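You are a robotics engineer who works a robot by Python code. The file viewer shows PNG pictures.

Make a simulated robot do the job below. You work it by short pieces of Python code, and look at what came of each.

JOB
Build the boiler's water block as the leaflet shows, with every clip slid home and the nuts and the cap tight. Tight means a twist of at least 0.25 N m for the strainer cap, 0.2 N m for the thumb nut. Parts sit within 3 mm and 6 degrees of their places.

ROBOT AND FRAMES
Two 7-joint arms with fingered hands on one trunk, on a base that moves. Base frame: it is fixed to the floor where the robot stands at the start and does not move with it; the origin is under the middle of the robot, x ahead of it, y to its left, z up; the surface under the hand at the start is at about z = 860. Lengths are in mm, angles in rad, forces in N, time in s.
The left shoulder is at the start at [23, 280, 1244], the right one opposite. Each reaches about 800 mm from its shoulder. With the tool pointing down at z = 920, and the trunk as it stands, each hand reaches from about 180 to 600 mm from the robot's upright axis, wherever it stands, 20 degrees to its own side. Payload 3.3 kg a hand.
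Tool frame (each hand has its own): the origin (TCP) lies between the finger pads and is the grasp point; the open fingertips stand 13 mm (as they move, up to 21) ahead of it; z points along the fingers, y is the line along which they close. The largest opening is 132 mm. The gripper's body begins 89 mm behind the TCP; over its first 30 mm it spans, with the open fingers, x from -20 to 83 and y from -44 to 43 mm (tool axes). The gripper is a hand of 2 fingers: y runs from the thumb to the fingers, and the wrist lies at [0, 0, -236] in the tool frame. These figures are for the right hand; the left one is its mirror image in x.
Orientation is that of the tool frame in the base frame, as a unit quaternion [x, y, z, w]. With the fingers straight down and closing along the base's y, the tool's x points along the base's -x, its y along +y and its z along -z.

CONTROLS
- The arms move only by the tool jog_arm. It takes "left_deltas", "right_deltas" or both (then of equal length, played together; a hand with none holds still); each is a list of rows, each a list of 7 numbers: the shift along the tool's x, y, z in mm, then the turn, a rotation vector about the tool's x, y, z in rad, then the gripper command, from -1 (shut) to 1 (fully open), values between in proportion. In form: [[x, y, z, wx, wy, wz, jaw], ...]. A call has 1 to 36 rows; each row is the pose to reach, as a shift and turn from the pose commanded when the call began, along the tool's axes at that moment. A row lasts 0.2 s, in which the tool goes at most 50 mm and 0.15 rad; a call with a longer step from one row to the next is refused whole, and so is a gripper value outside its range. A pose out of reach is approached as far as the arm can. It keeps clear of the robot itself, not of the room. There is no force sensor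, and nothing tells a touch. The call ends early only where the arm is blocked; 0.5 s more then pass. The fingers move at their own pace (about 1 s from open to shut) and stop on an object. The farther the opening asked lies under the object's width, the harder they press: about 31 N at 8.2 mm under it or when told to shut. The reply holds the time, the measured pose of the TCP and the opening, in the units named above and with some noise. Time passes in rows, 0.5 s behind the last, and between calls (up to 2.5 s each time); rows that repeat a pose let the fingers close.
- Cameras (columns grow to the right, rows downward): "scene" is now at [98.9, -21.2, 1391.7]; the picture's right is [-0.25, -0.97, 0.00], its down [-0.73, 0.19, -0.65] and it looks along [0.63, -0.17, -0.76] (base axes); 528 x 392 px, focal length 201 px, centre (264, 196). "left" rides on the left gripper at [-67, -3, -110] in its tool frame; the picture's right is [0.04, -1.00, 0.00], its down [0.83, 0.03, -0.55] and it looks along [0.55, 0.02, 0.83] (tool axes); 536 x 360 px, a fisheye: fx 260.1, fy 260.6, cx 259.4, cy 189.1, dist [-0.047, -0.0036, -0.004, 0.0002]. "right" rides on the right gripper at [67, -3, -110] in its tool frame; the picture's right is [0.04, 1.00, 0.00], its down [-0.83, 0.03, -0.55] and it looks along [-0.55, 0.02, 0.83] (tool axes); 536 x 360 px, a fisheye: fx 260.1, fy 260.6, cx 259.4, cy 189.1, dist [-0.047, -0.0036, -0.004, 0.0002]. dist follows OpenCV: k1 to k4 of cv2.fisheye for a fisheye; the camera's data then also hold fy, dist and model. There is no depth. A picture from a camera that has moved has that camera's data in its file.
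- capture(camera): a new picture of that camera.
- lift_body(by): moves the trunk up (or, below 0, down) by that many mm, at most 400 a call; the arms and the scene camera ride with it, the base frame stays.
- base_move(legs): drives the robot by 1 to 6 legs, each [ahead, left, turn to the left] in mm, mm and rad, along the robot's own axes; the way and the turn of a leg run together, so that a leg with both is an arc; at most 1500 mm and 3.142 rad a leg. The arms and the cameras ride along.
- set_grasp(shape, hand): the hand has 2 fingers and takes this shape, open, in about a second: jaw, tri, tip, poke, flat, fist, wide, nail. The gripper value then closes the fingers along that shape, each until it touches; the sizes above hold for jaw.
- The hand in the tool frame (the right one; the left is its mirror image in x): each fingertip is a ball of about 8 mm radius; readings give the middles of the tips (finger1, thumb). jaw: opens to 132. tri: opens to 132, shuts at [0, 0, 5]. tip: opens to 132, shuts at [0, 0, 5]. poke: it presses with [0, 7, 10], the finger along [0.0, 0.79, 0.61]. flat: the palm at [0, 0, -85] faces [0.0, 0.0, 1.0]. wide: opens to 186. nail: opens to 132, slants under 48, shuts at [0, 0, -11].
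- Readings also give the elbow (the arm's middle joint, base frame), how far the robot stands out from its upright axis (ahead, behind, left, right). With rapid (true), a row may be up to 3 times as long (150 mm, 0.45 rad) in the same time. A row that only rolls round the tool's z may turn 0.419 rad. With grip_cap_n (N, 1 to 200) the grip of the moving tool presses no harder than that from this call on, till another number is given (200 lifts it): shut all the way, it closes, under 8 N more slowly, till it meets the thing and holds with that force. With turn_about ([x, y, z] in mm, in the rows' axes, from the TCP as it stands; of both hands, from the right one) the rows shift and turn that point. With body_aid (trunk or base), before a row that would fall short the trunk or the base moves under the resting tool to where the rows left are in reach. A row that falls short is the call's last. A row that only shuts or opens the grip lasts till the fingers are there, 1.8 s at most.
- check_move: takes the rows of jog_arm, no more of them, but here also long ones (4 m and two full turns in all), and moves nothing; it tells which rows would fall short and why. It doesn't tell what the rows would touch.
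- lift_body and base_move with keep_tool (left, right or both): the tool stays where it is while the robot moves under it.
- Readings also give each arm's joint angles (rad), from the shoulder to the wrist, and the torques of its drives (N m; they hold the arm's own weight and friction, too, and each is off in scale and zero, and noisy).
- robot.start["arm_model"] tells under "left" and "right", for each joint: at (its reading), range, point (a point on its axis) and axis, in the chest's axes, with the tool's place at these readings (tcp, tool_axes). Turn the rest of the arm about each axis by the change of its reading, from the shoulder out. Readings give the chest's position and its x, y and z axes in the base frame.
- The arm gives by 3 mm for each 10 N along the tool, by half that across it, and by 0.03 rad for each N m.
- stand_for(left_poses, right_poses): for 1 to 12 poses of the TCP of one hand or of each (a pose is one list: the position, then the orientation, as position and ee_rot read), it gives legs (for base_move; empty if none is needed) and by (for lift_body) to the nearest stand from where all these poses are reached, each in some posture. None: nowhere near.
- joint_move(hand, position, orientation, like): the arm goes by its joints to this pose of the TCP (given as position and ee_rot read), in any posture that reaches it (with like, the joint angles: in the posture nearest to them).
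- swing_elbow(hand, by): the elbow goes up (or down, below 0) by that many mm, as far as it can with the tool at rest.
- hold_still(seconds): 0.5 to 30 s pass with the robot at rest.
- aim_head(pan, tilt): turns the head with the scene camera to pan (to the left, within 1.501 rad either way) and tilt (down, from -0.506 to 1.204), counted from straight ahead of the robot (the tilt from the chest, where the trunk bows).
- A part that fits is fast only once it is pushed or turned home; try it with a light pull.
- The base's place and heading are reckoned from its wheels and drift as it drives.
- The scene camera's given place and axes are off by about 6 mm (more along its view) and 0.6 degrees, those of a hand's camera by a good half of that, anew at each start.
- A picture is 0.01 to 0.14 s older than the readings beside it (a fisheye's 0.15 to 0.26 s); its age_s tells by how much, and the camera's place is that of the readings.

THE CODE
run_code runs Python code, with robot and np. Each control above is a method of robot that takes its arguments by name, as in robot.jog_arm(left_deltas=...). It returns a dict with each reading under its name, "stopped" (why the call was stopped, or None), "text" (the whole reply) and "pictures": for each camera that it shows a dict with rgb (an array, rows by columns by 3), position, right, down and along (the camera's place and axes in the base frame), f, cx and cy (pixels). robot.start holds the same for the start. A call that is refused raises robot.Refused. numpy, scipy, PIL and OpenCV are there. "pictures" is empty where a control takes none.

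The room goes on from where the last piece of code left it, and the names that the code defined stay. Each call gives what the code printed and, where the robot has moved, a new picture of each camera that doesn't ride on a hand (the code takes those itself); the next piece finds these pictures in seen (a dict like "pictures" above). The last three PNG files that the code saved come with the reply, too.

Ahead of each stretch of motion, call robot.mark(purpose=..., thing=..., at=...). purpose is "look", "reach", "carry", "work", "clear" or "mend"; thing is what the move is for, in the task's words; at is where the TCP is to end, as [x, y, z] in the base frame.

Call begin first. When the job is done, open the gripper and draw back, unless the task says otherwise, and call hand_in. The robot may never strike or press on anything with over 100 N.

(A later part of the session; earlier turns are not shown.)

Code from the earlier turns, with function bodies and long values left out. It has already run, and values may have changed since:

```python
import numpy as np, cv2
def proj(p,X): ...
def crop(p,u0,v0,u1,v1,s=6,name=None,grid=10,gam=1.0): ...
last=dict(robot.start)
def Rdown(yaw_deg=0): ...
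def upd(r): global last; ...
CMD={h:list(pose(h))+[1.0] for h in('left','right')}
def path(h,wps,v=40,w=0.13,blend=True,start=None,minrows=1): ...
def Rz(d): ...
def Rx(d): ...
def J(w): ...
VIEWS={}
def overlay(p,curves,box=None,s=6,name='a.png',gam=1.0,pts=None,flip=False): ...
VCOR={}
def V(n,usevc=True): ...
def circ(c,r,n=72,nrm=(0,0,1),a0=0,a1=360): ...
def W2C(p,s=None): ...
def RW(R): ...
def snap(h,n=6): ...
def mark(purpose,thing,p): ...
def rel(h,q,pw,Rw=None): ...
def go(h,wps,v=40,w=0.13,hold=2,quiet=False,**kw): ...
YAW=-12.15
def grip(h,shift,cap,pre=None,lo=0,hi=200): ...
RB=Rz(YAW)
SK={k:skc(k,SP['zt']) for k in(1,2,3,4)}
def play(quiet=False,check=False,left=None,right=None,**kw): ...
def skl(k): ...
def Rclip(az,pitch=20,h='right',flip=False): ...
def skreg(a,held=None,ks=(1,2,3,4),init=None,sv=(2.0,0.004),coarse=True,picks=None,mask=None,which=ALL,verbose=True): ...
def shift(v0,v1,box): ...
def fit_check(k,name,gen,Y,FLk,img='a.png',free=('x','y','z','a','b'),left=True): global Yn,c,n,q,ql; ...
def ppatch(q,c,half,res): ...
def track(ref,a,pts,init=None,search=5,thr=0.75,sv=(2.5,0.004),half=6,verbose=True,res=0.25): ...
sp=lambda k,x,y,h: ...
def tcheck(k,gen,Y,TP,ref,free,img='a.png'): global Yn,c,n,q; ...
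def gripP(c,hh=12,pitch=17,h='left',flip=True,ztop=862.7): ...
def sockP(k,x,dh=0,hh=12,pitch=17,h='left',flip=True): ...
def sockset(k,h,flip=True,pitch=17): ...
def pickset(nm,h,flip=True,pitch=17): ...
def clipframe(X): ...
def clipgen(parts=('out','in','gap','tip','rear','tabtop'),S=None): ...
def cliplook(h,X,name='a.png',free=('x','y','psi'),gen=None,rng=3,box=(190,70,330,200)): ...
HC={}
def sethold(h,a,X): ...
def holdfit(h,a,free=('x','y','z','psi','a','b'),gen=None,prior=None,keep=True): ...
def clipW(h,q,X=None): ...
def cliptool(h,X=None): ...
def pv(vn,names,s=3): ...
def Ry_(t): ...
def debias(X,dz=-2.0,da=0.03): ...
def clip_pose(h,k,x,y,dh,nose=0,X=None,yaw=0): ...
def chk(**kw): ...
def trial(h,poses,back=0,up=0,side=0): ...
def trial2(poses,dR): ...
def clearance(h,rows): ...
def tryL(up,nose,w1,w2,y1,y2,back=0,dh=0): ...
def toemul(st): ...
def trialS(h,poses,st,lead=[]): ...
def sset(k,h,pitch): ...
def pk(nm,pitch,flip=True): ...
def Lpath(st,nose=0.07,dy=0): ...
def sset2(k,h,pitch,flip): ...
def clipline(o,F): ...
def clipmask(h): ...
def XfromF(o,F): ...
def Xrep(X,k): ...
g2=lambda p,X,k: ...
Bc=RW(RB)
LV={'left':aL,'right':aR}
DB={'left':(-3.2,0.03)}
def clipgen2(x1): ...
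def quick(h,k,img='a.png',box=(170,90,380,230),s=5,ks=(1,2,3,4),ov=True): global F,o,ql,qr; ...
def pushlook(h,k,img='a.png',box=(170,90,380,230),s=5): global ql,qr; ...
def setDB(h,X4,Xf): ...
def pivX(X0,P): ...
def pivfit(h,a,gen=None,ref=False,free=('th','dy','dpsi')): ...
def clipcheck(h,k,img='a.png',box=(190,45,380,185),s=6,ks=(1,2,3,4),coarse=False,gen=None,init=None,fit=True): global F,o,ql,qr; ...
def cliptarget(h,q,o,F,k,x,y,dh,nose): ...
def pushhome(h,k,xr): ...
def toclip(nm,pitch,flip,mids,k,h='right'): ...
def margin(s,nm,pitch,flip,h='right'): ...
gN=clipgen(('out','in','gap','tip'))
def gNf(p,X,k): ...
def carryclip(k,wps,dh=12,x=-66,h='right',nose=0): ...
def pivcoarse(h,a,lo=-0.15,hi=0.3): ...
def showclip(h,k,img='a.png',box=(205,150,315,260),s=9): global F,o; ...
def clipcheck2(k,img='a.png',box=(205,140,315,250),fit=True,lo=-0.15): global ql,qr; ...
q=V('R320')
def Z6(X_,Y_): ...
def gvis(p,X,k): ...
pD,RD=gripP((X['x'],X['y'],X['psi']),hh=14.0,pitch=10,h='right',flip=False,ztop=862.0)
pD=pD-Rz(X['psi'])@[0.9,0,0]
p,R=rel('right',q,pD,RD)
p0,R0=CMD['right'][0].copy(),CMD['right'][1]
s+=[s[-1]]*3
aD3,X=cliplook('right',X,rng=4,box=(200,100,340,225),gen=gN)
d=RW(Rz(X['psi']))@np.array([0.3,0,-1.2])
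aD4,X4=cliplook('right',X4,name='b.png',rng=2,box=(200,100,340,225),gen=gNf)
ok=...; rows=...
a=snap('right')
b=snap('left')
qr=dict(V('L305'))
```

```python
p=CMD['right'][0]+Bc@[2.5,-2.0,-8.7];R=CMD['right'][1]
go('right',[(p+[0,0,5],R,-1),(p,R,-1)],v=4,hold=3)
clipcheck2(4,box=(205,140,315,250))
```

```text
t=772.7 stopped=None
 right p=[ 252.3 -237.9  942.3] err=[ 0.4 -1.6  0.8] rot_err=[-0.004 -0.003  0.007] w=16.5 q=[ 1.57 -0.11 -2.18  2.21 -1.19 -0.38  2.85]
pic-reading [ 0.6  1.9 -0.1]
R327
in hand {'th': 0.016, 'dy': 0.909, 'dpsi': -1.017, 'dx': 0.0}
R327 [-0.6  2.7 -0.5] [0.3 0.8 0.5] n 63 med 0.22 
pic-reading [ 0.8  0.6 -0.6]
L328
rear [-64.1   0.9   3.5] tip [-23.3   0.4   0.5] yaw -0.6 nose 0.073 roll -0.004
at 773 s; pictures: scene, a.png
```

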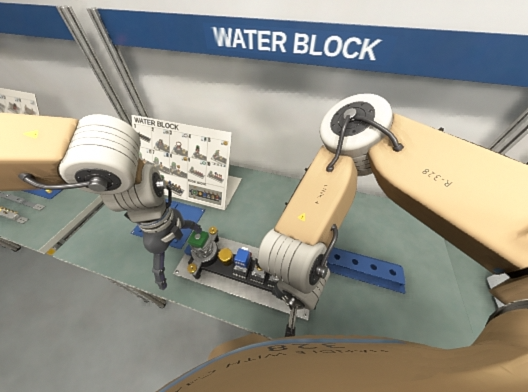

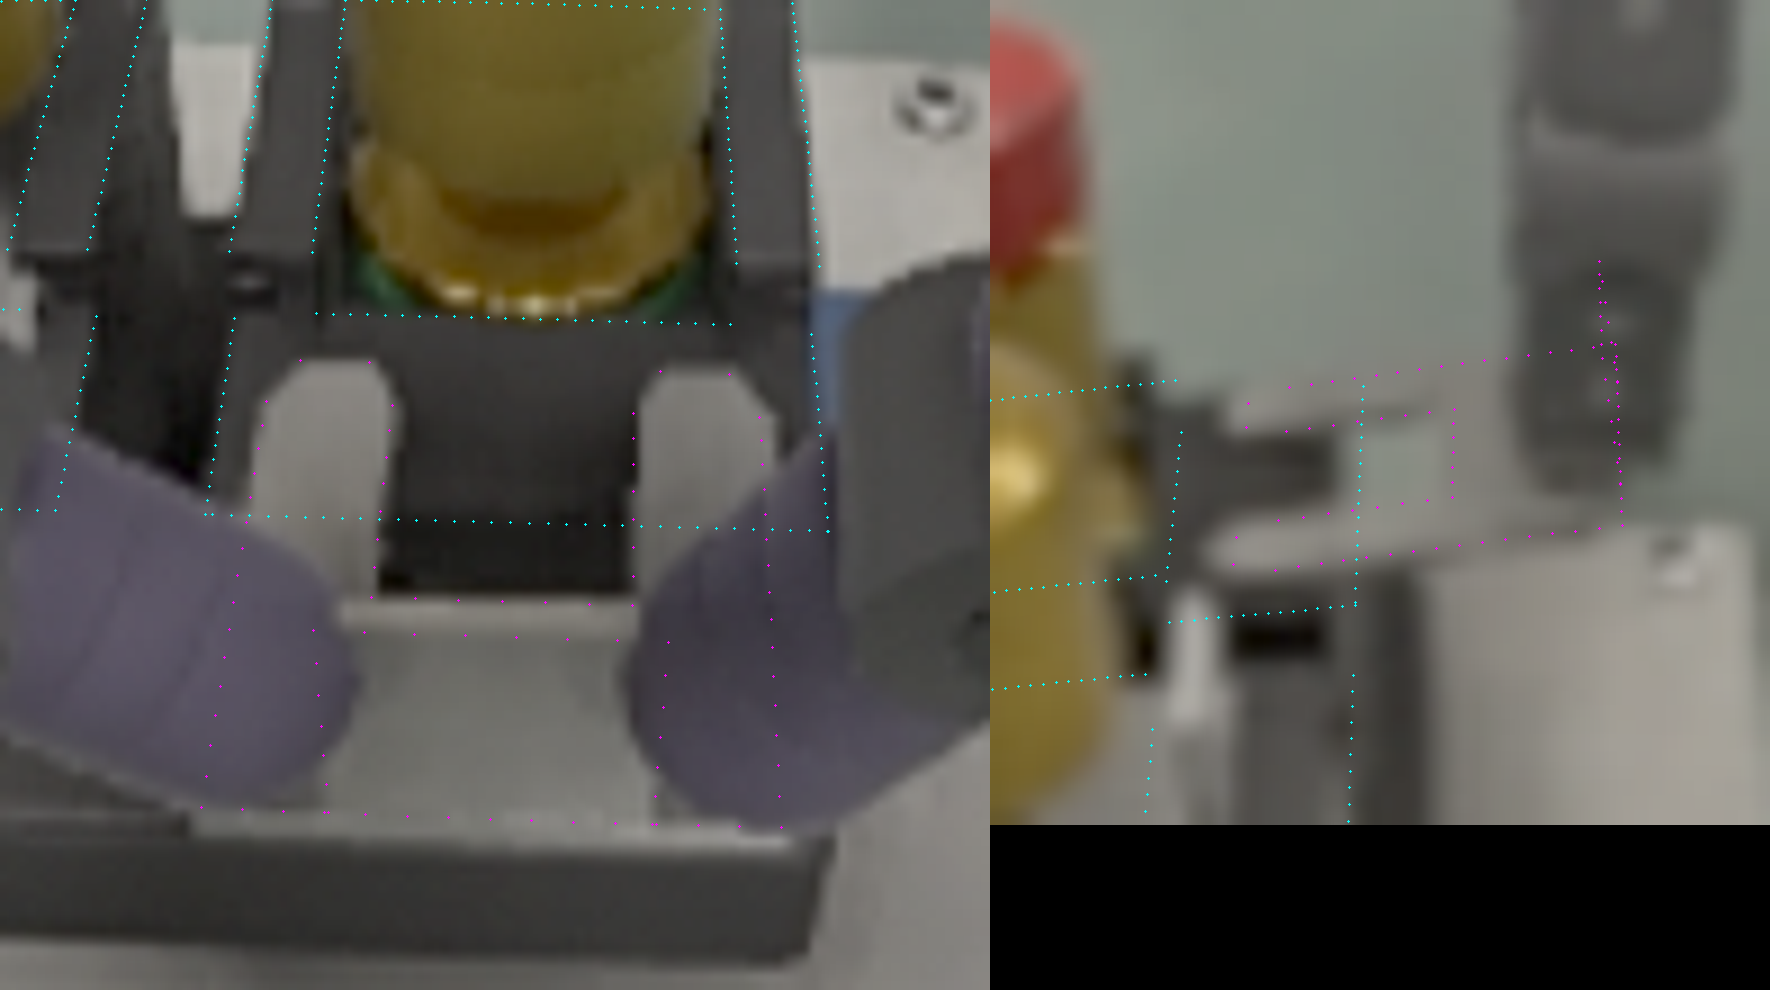

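```python
DB['right']=(-0.5,0)
p=CMD['right'][0]+Bc@[3.5,-0.5,-1.8];R=CMD['right'][1]
mark('work','clip',p+Bc@[27,0,0])
go('right',[(p,R,-1)],v=2.5,hold=2)
clipcheck2(4,box=(205,140,315,250))
```

```text
t=774.0 stopped=None
 right p=[ 254.6 -237.6  940. ] err=[-0.6 -0.2  0.3] rot_err=[-0.004 -0.003  0.007] w=17.0 q=[ 1.56 -0.1  -2.19  2.2  -1.18 -0.39  2.83]
pic-reading [ 0.1 -0.7 -0.3]
R329
in hand {'th': -0.03, 'dy': 1.021, 'dpsi': -1.278, 'dx': 0.0}
R329 [ 0.5  2.9 -0.4] [ 0.7  0.5 -2.2] n 60 med 0.24 
pic-reading [ 0.7  0.6 -0.6]
L330
rear [-60.2   0.7   0.7] tip [-19.3   0.   -0.4] yaw -1.0 nose 0.027 roll -0.004
at 774 s; pictures: scene, a.png
```

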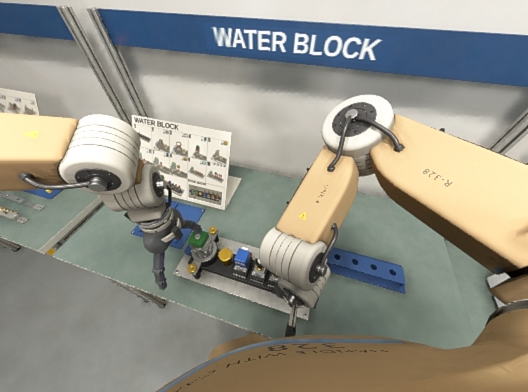

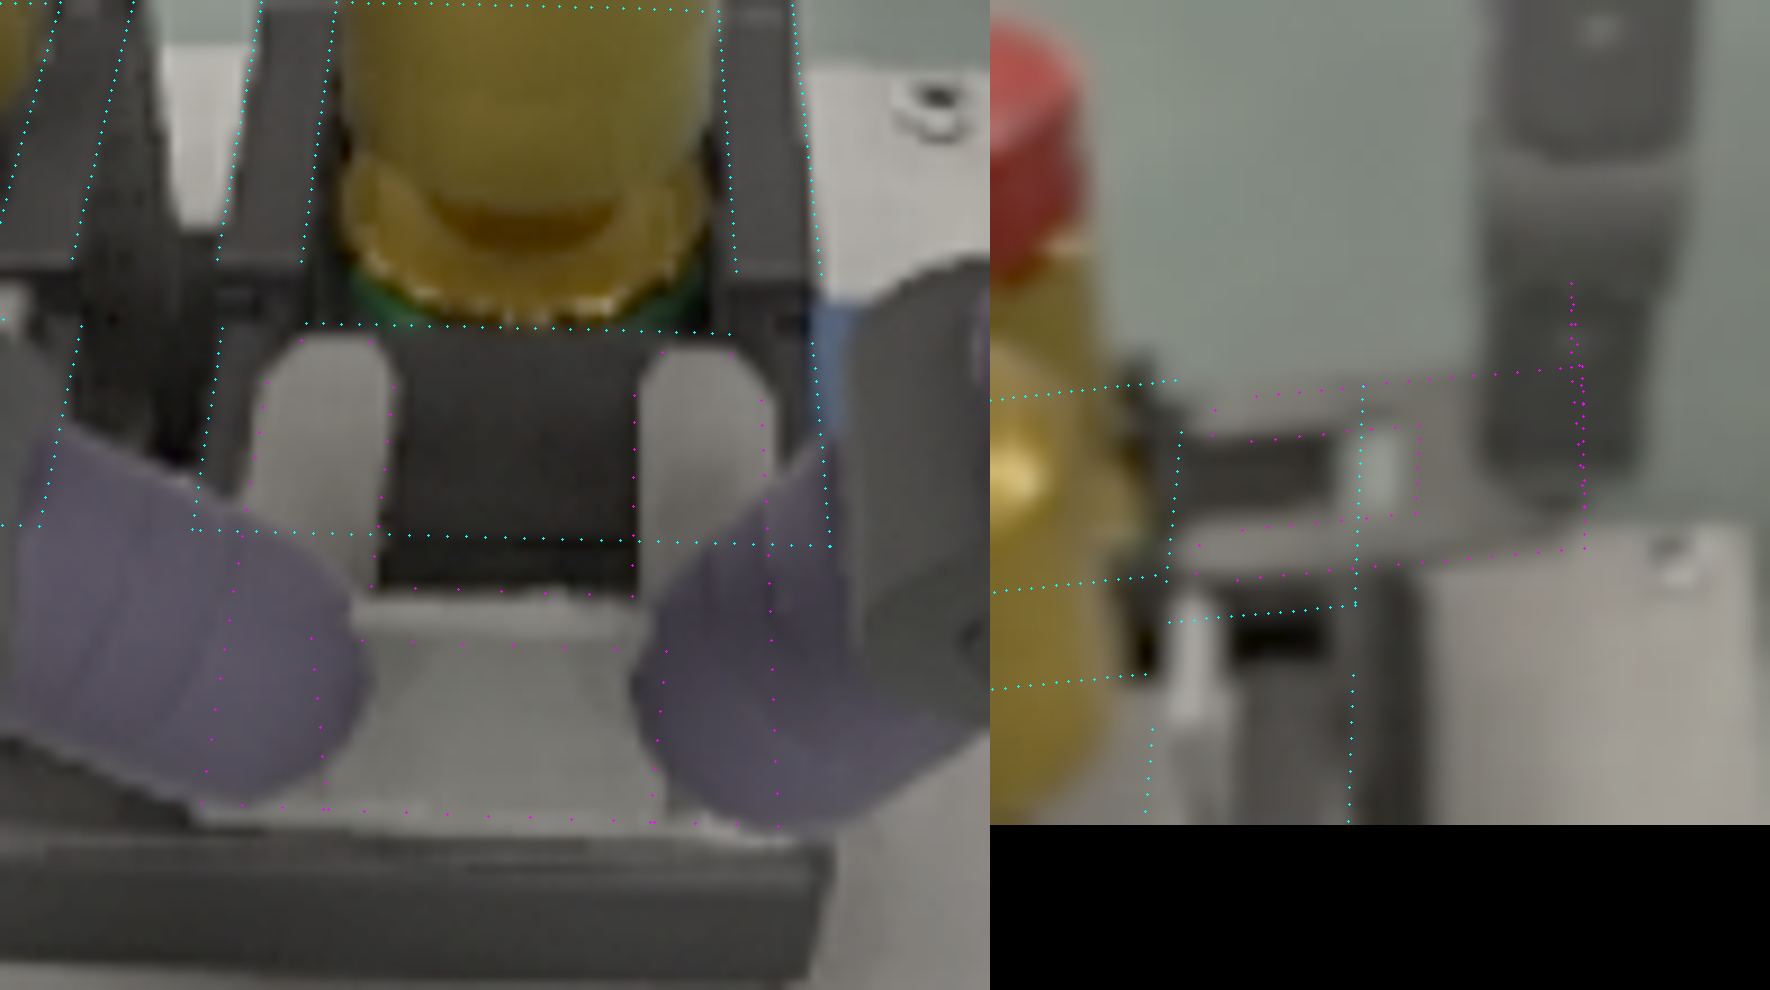

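```python
p0,R0=CMD['right'][0].copy(),CMD['right'][1].copy()
play(right=[[p0+Bc@[x,-0.3,-0.3],R0,-1] for x in(1.5,4,7,10,12,12,12)])
print(last['right_joint torques'])
clipcheck2(4,fit=False)
```

```text
t=775.6 stopped=None
 right p=[ 266.7 -239.5  938.6] err=[-0.2  0.7 -0.8] rot_err=[-0.006 -0.005  0.005] w=16.3 q=[ 1.57 -0.05 -2.19  2.19 -1.17 -0.39  2.77]
[9.83, 0.81, 4.18, 1.65, -0.08, -0.02, -0.07]
pic-reading [ 0.1 -0.5  1.5]
R331
R331 [-0.5  2.  -0.4] [-0.7  1.2 -1. ] n 55 med 0.21 
pic-reading [ 0.7  0.5 -0.6]
L332
rear [-48.7   0.2   0.2] tip [-7.9 -0.5 -0.8] yaw -1.0 nose 0.026 roll -0.006
at 776 s; pictures: scene, a.png
```

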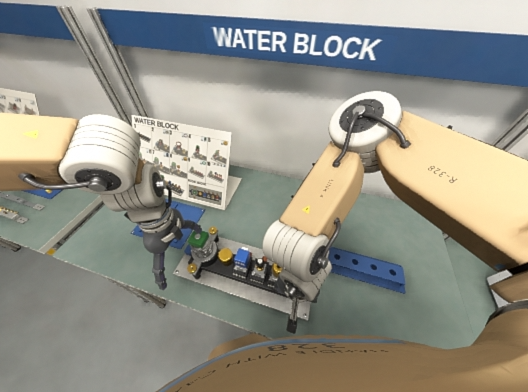

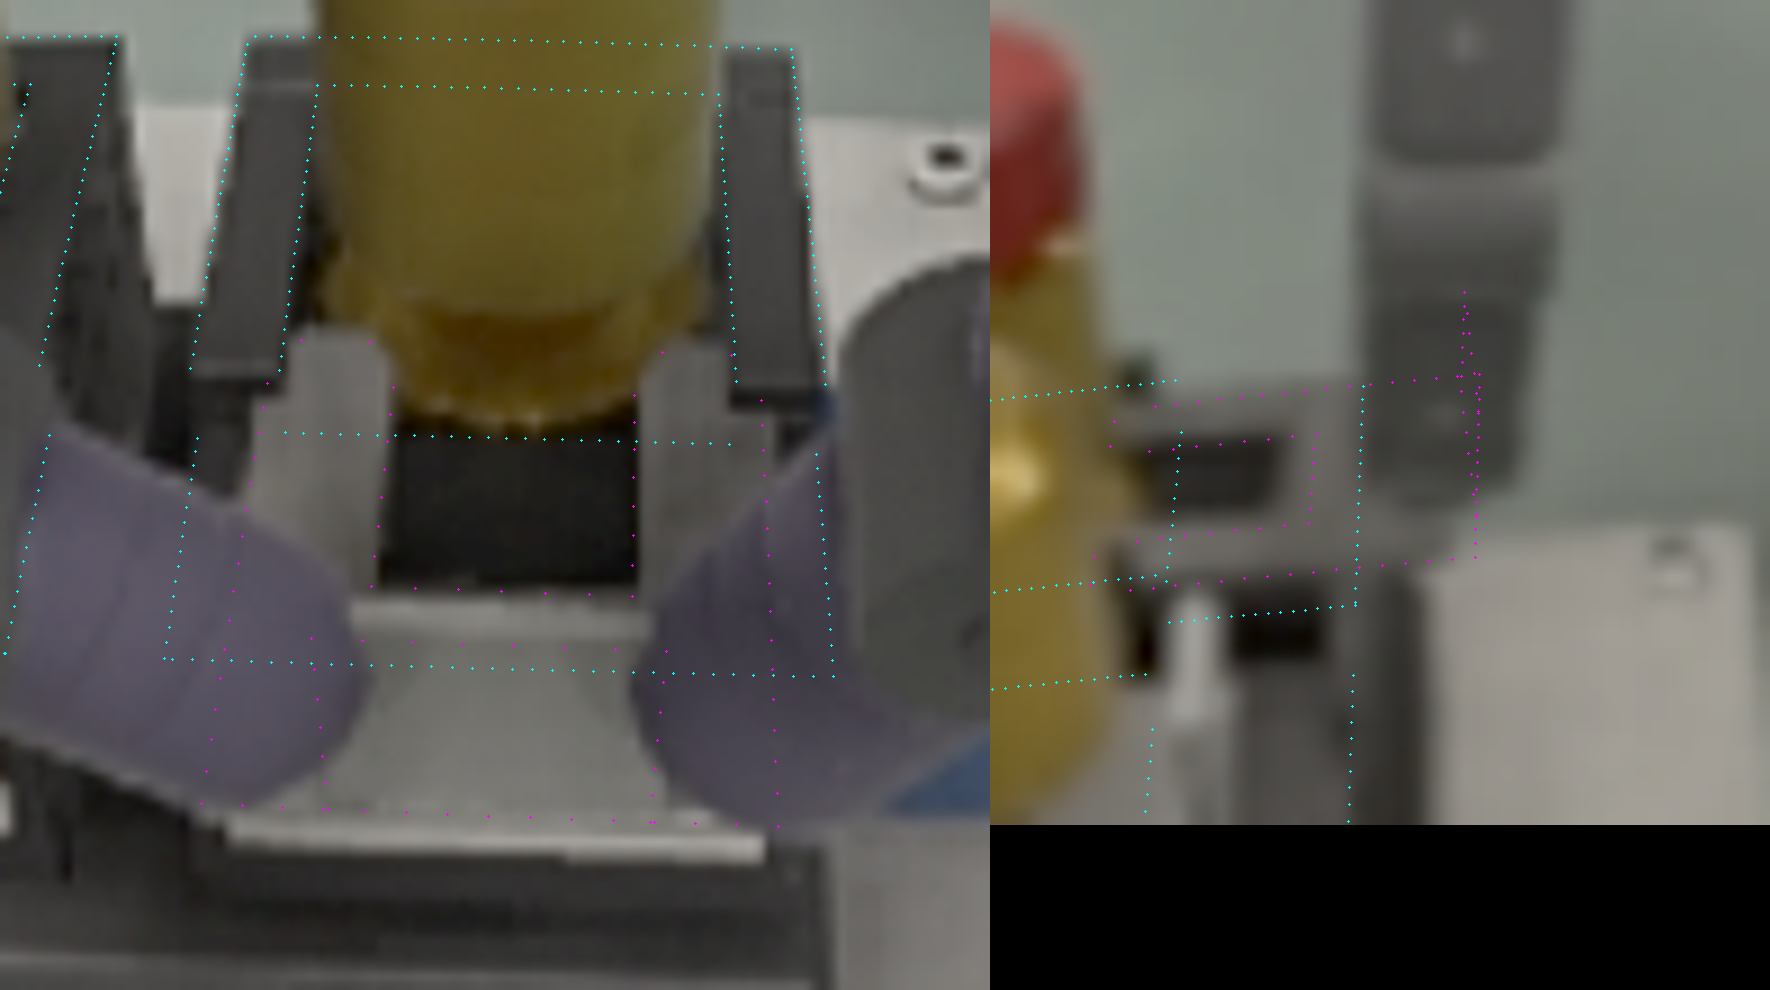

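```python
play(right=[[p0+Bc@[x,-0.2,-0.2],R0,-1] for x in(14,18,22,26,28,28,28)])
a=snap('right');ql=skreg(a,None,init=VCOR[LV['right']],coarse=False,mask=clipmask('right'));LV['right']=a
o,F=clipW('right',ql);o=o+[0,0,DB['right'][0]];Xrep(XfromF(o,F),4);T0=np.array(last['right_joint torques']);print(T0)
overlay(ql,[proj(ql,clipline(o,F)),proj(ql,np.vstack([skl(j) for j in(1,2,3,4)]))],box=(175,130,365,270),s=6,name='b.png',flip=True,gam=0.6)
xr=((o-SK[4])@RB)[0];assert -35<xr<-30.5 and abs(T0[4])<0.8 and abs(T0[5])<0.8
def pushhome(h,k,xr):
    pe,Re=CMD[h][0].copy(),CMD[h][1].copy();d=-28.3-(xr+1)
    rows=[[pe+Bc@[-0.5,0,0],Re,J(28)]]*2+[[pe+Bc@[x,0,z],Re,J(28)] for x,z in((-4,0),(-10,-0.7),(-13.5,-1.5))]+[[pe+Bc@[-13.5,0,-1.5],Re,-1]]*2+[[pe+Bc@[x,0,-1.5],Re,-1] for x in list(np.linspace(-10.5,d,6))+[d,d]]
    mark('work','clip',rows[-1][0]);play(**{h:rows});pushlook(h,k);print(last[h+'_joint torques'])
pushhome('right',4,xr)
```

```text
t=777.0 stopped=None
 right p=[ 283.9 -243.9  939.1] err=[ 1.3 -0.6 -0.4] rot_err=[-0.004 -0.003  0.005] w=16.3 q=[ 1.59  0.   -2.2   2.18 -1.13 -0.38  2.69]
pic-reading [-0.6 -1.   1.2]
R333
R333 [-1.   3.1 -0. ] [-0.5  1.1  0.2] n 63 med 0.33 
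rear [-32.    0.2   0.9] tip [ 8.8 -0.4 -0.2] yaw -1.0 nose 0.027 roll -0.005
[10.46  0.5   3.97  1.78 -0.23 -0.13  0.02]
t=782.3 stopped=None
 right p=[ 283.  -244.2  940.7] err=[-2.2 -0.3  2.7] rot_err=[-0.003  0.001  0.005] w=0.1 q=[ 1.59  0.01 -2.2   2.17 -1.13 -0.37  2.68]
pic-reading [ 0.   0.4 -0. ]
R334
R334 [-0.9  3.7 -1.1] [-1.3  1.4  0.3] n 71 med 0.22 
tips [[-33.0, 7.3, 10.7], [-33.4, -3.2, 11.2]] cmd [-29.   -2.6   9.5]
pic-reading [ 0.7  0.5 -0.7]
L335
[12.68, 2.82, 2.2, -0.24, -1.94, -0.81, -0.02]
at 782 s; pictures: scene, b.png, a.png
```

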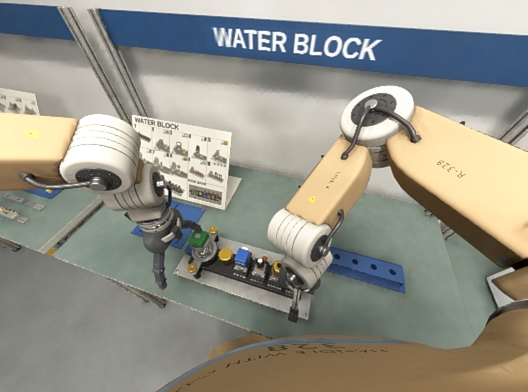

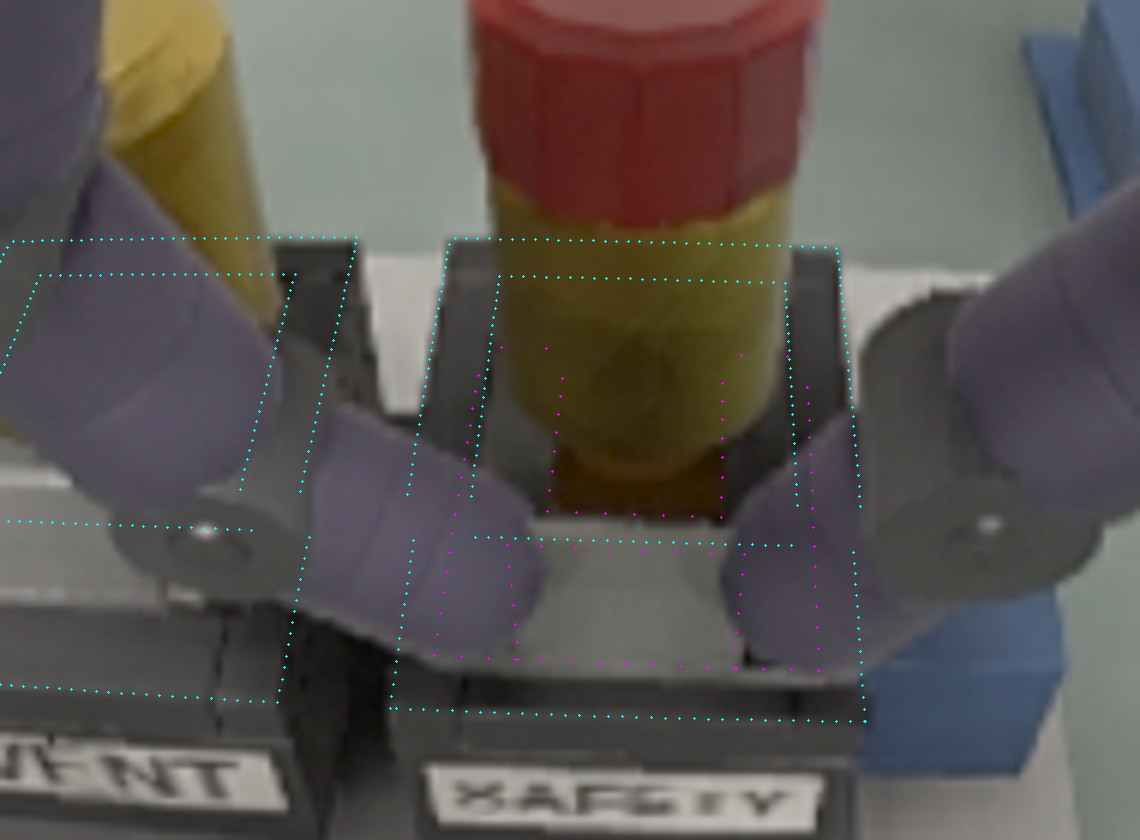

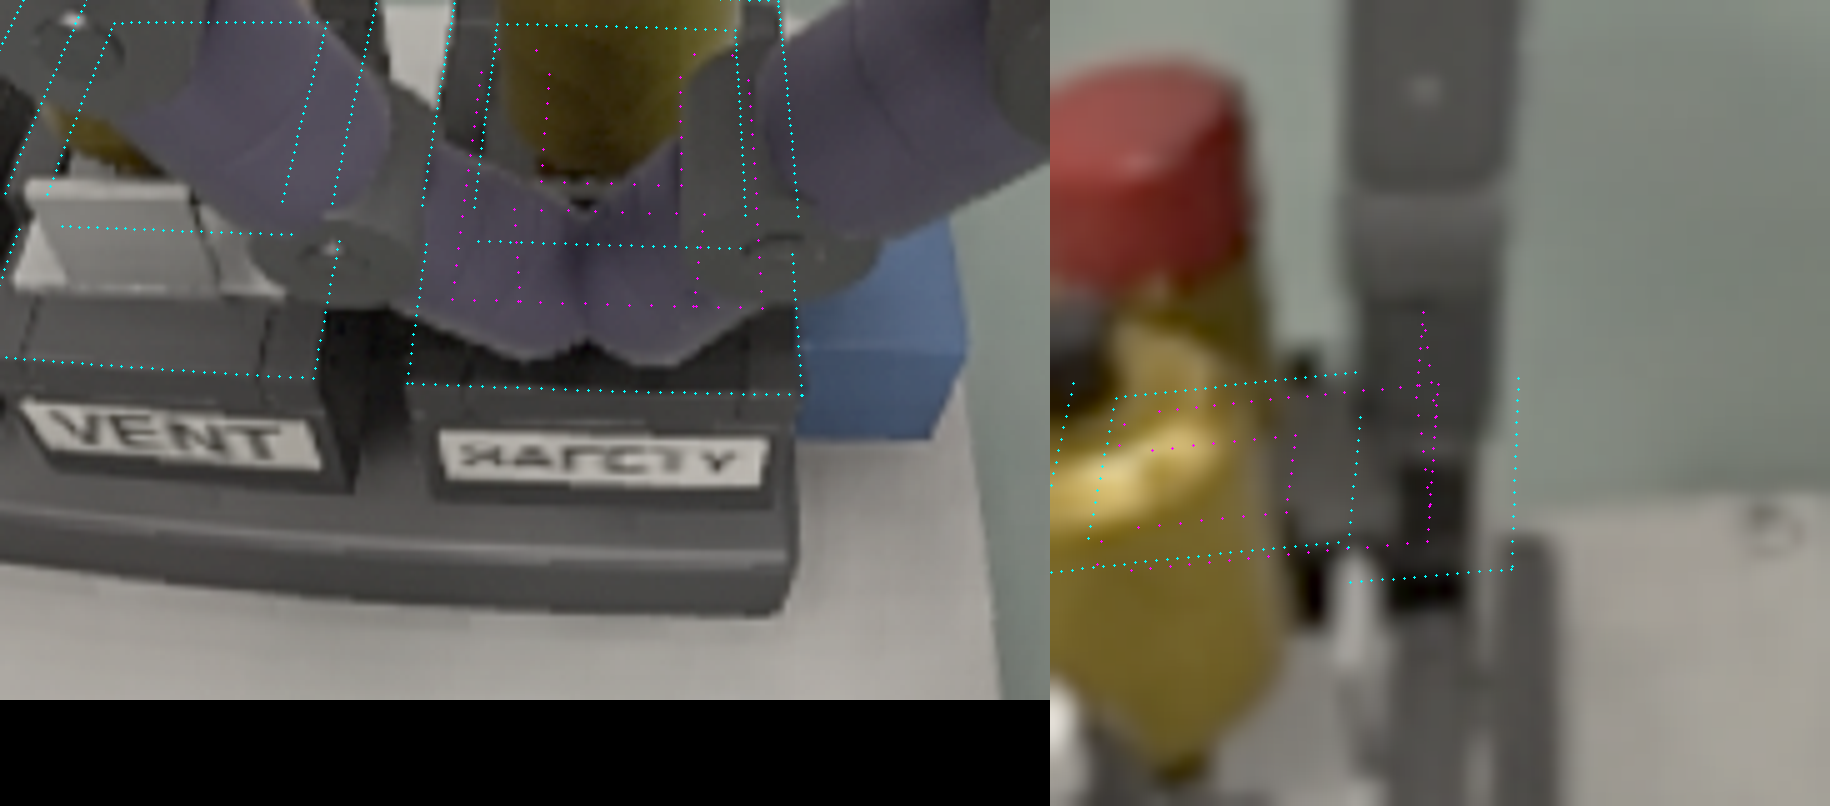

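```python
pe,Re=CMD['right'][0].copy(),CMD['right'][1].copy()
endR=W2C(sp(4,-12,5,128))
s=path('right',[(pe+Bc@[-16,0,4],Re,-1),(pe+Bc@[-20,0,60],Re,J(40)),(endR,RW(Rdown(YAW)),1)],v=28,w=0.14);s+=[s[-1]]*3
print(clearance('right',s[4:]));play(right=s,check=True)
mark('clear','clip',endR);play(right=s)
aR=snap('right');aL=snap('left');aS=snap('scene')
qr_=skreg(aR,None,init=VCOR['R334'],coarse=True)
u=proj(qr_,np.array([sp(k,-10,0,0) for k in(1,4)]));print(u)
crop(VIEWS[aR],0,0,536,360,s=3,grid=0,gam=0.7).rotate(180).save('a.png')
overlay(qr_,[proj(qr_,np.vstack([clipline(sp(k,-26.3,0,-4.2),RB) for k in(1,2,3,4)]))],box=(int(u[:,0].min()-45),int(u[:,1].min()-45),int(u[:,0].max()+40),int(u[:,1].max()+65)),s=7,name='b.png',flip=True,gam=0.6)
ql=dict(V('L305'));ql['rgb']=VIEWS[aL]['rgb'];u=proj(ql,sp(2,-20,0,0)[None])[0].astype(int)
crop(ql,u[0]-50,u[1]-55,u[0]+50,u[1]+65,s=9,gam=0.6,grid=0).rotate(180).save('c.png')
```

```text
29.512058691658353
every row is in reach
right fingertips at the last pose, as now bent (base frame): [[306.0, -233.0, 1048.0], [303.0, -244.0, 1049.0]]
t=784.6 stopped=None
 right p=[ 306.9 -240.5 1052. ] err=[ 3.  -0.5  0.4] rot_err=[-0.002 -0.004  0.004] w=131.0 q=[ 1.89  0.25 -1.96  2.31 -1.14  0.02  2.56]
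pic-reading [-1.2 -0.2  0.7]
R336
pic-reading [ 0.8  0.5 -0.6]
L337
S338
R336 [ 0.7  2.7 -1.3] [ 2.7 -0.1  1.5] n 79 med 0.19 
[[402.772 122.358]
 [248.828 106.623]]
at 785 s; pictures: scene, a.png, b.png, c.png
```

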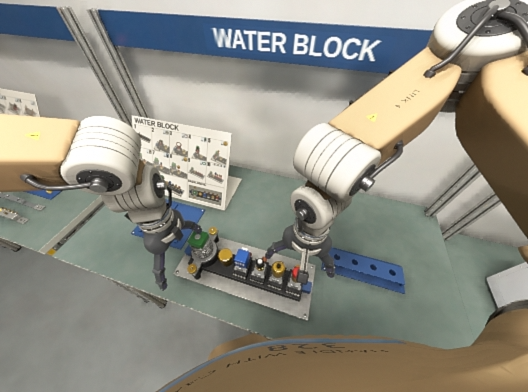

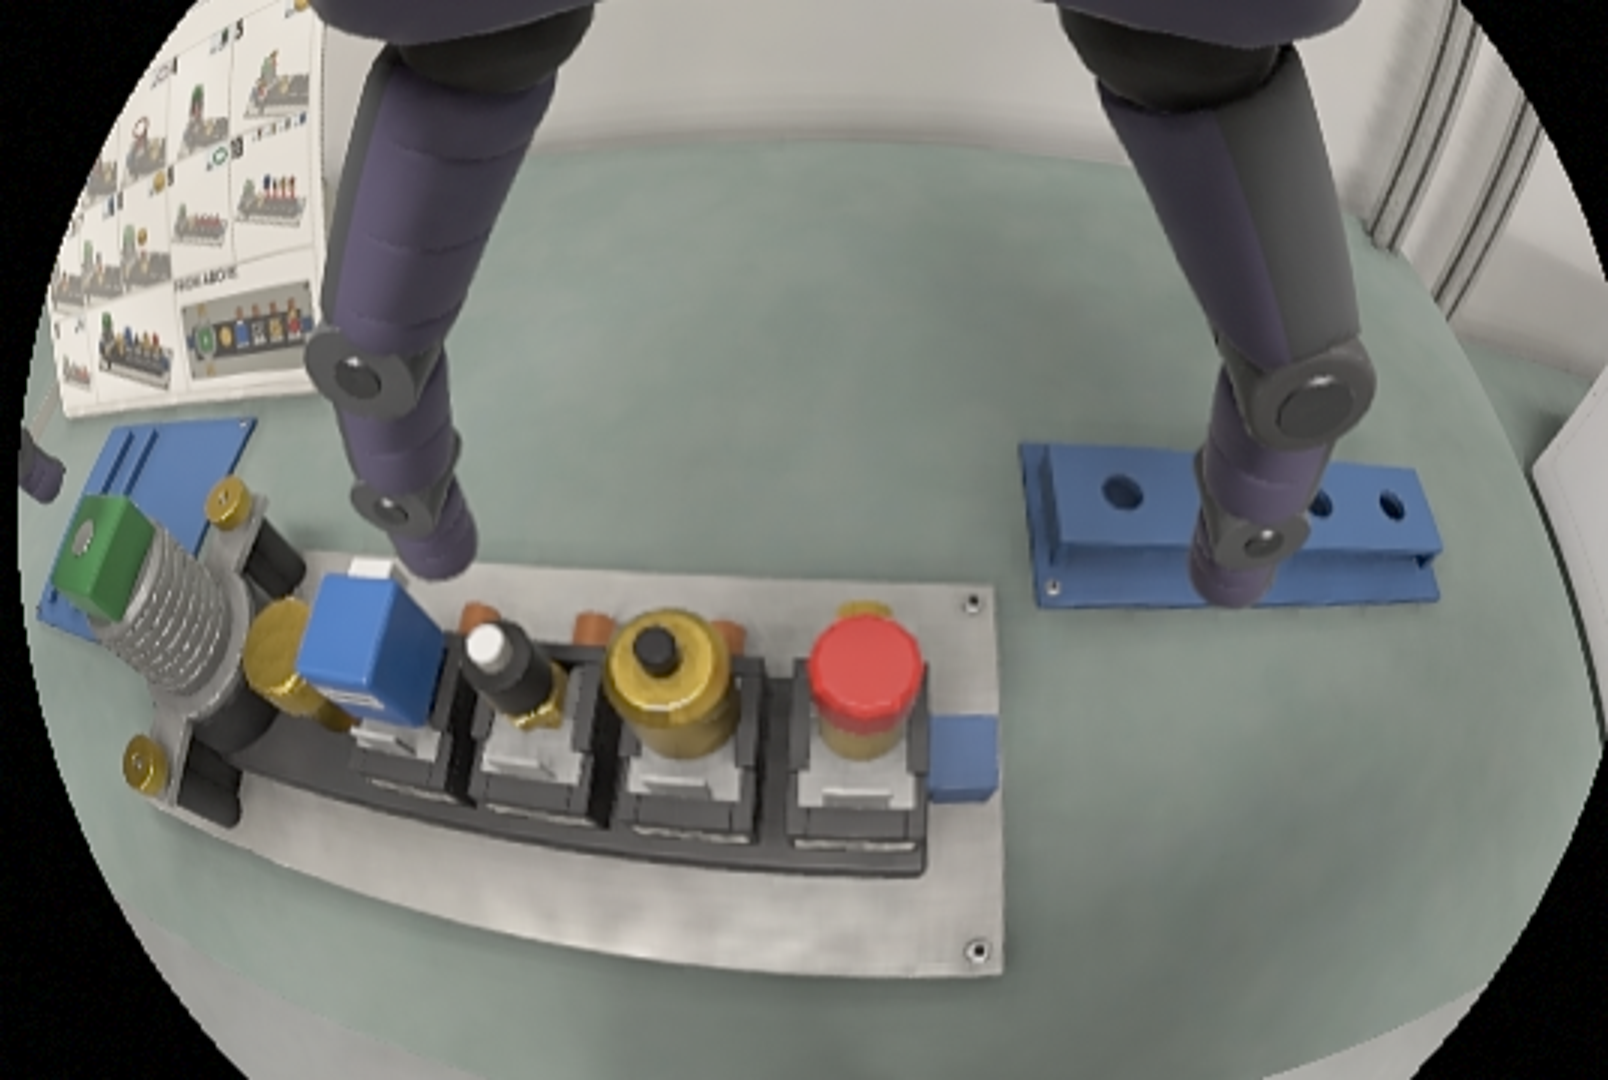

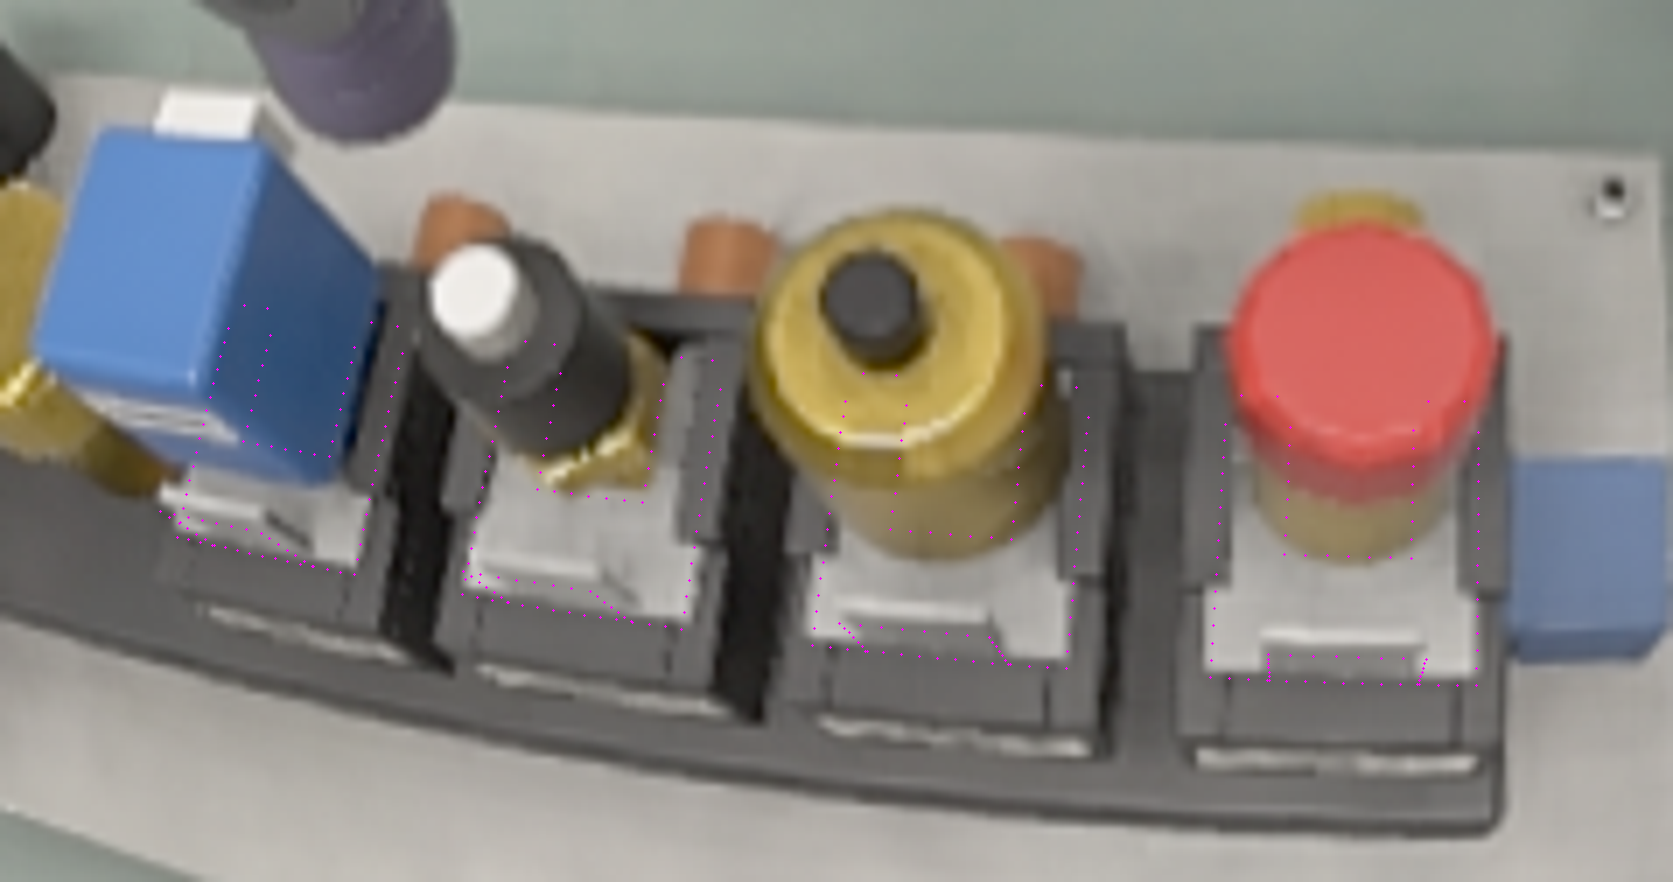

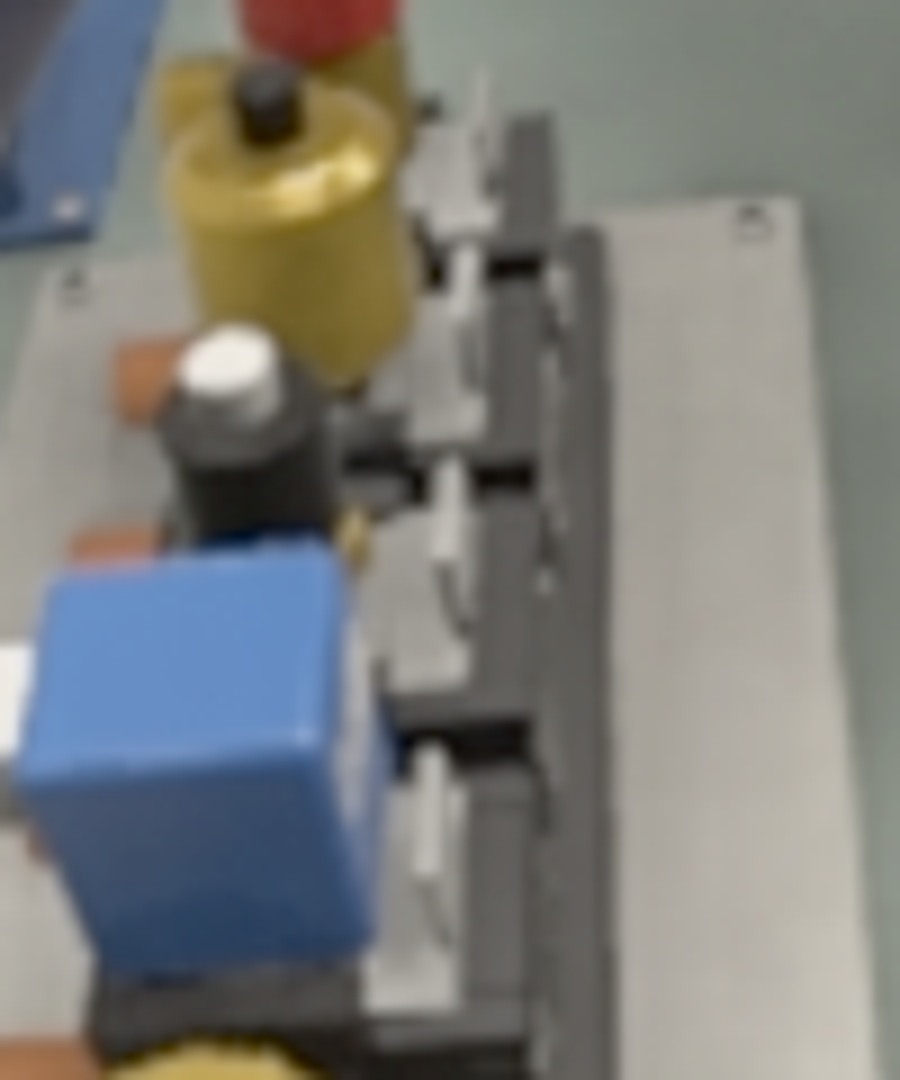

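```python
rings=np.vstack([circ(SK[2]+[0,0,44.7],5.9,24),circ(SK[3]+[0,0,55],5.5,24),circ(SK[4]+[0,0,50],14.3,36)]+[np.linspace(sp(1,*a,46),sp(1,*b,46),12) for a,b in(((-17,-15.5),(-17,15.5)),((-17,15.5),(17,15.5)),((17,15.5),(17,-15.5)),((17,-15.5),(-17,-15.5)))])
u=proj(qr_,np.array([sp(k,-10,0,0) for k in(1,4)]))
overlay(qr_,[proj(qr_,rings)],box=(int(u[:,0].min()-45),int(u[:,1].min()-45),int(u[:,0].max()+50),int(u[:,1].max()+65)),s=7,name='b.png',flip=True,gam=0.7)
mark('clear','water block',CMD['right'][0]+[0,0,80])
r=robot.lift_body(by=80);upd(r);print(r['stopped'],last['left_position'],last['right_position'],last['left_width'],last['right_width'])
aS=snap('scene');aL=snap('left');aR=snap('right')
crop(VIEWS[aS],110,100,440,340,s=5,grid=0).save('a.png')
crop(VIEWS[aL],0,0,536,360,s=3,grid=0,gam=0.8).rotate(180).save('c.png')
```

```text
None [301.0, 41.7, 1127.9] [305.7, -240.2, 1131.0] 131.5 131.9
S339
pic-reading [-0.  -1.1  0.9]
L340
pic-reading [-0.9 -0.8  0.6]
R341
at 786 s; pictures: scene, b.png, a.png, c.png
```

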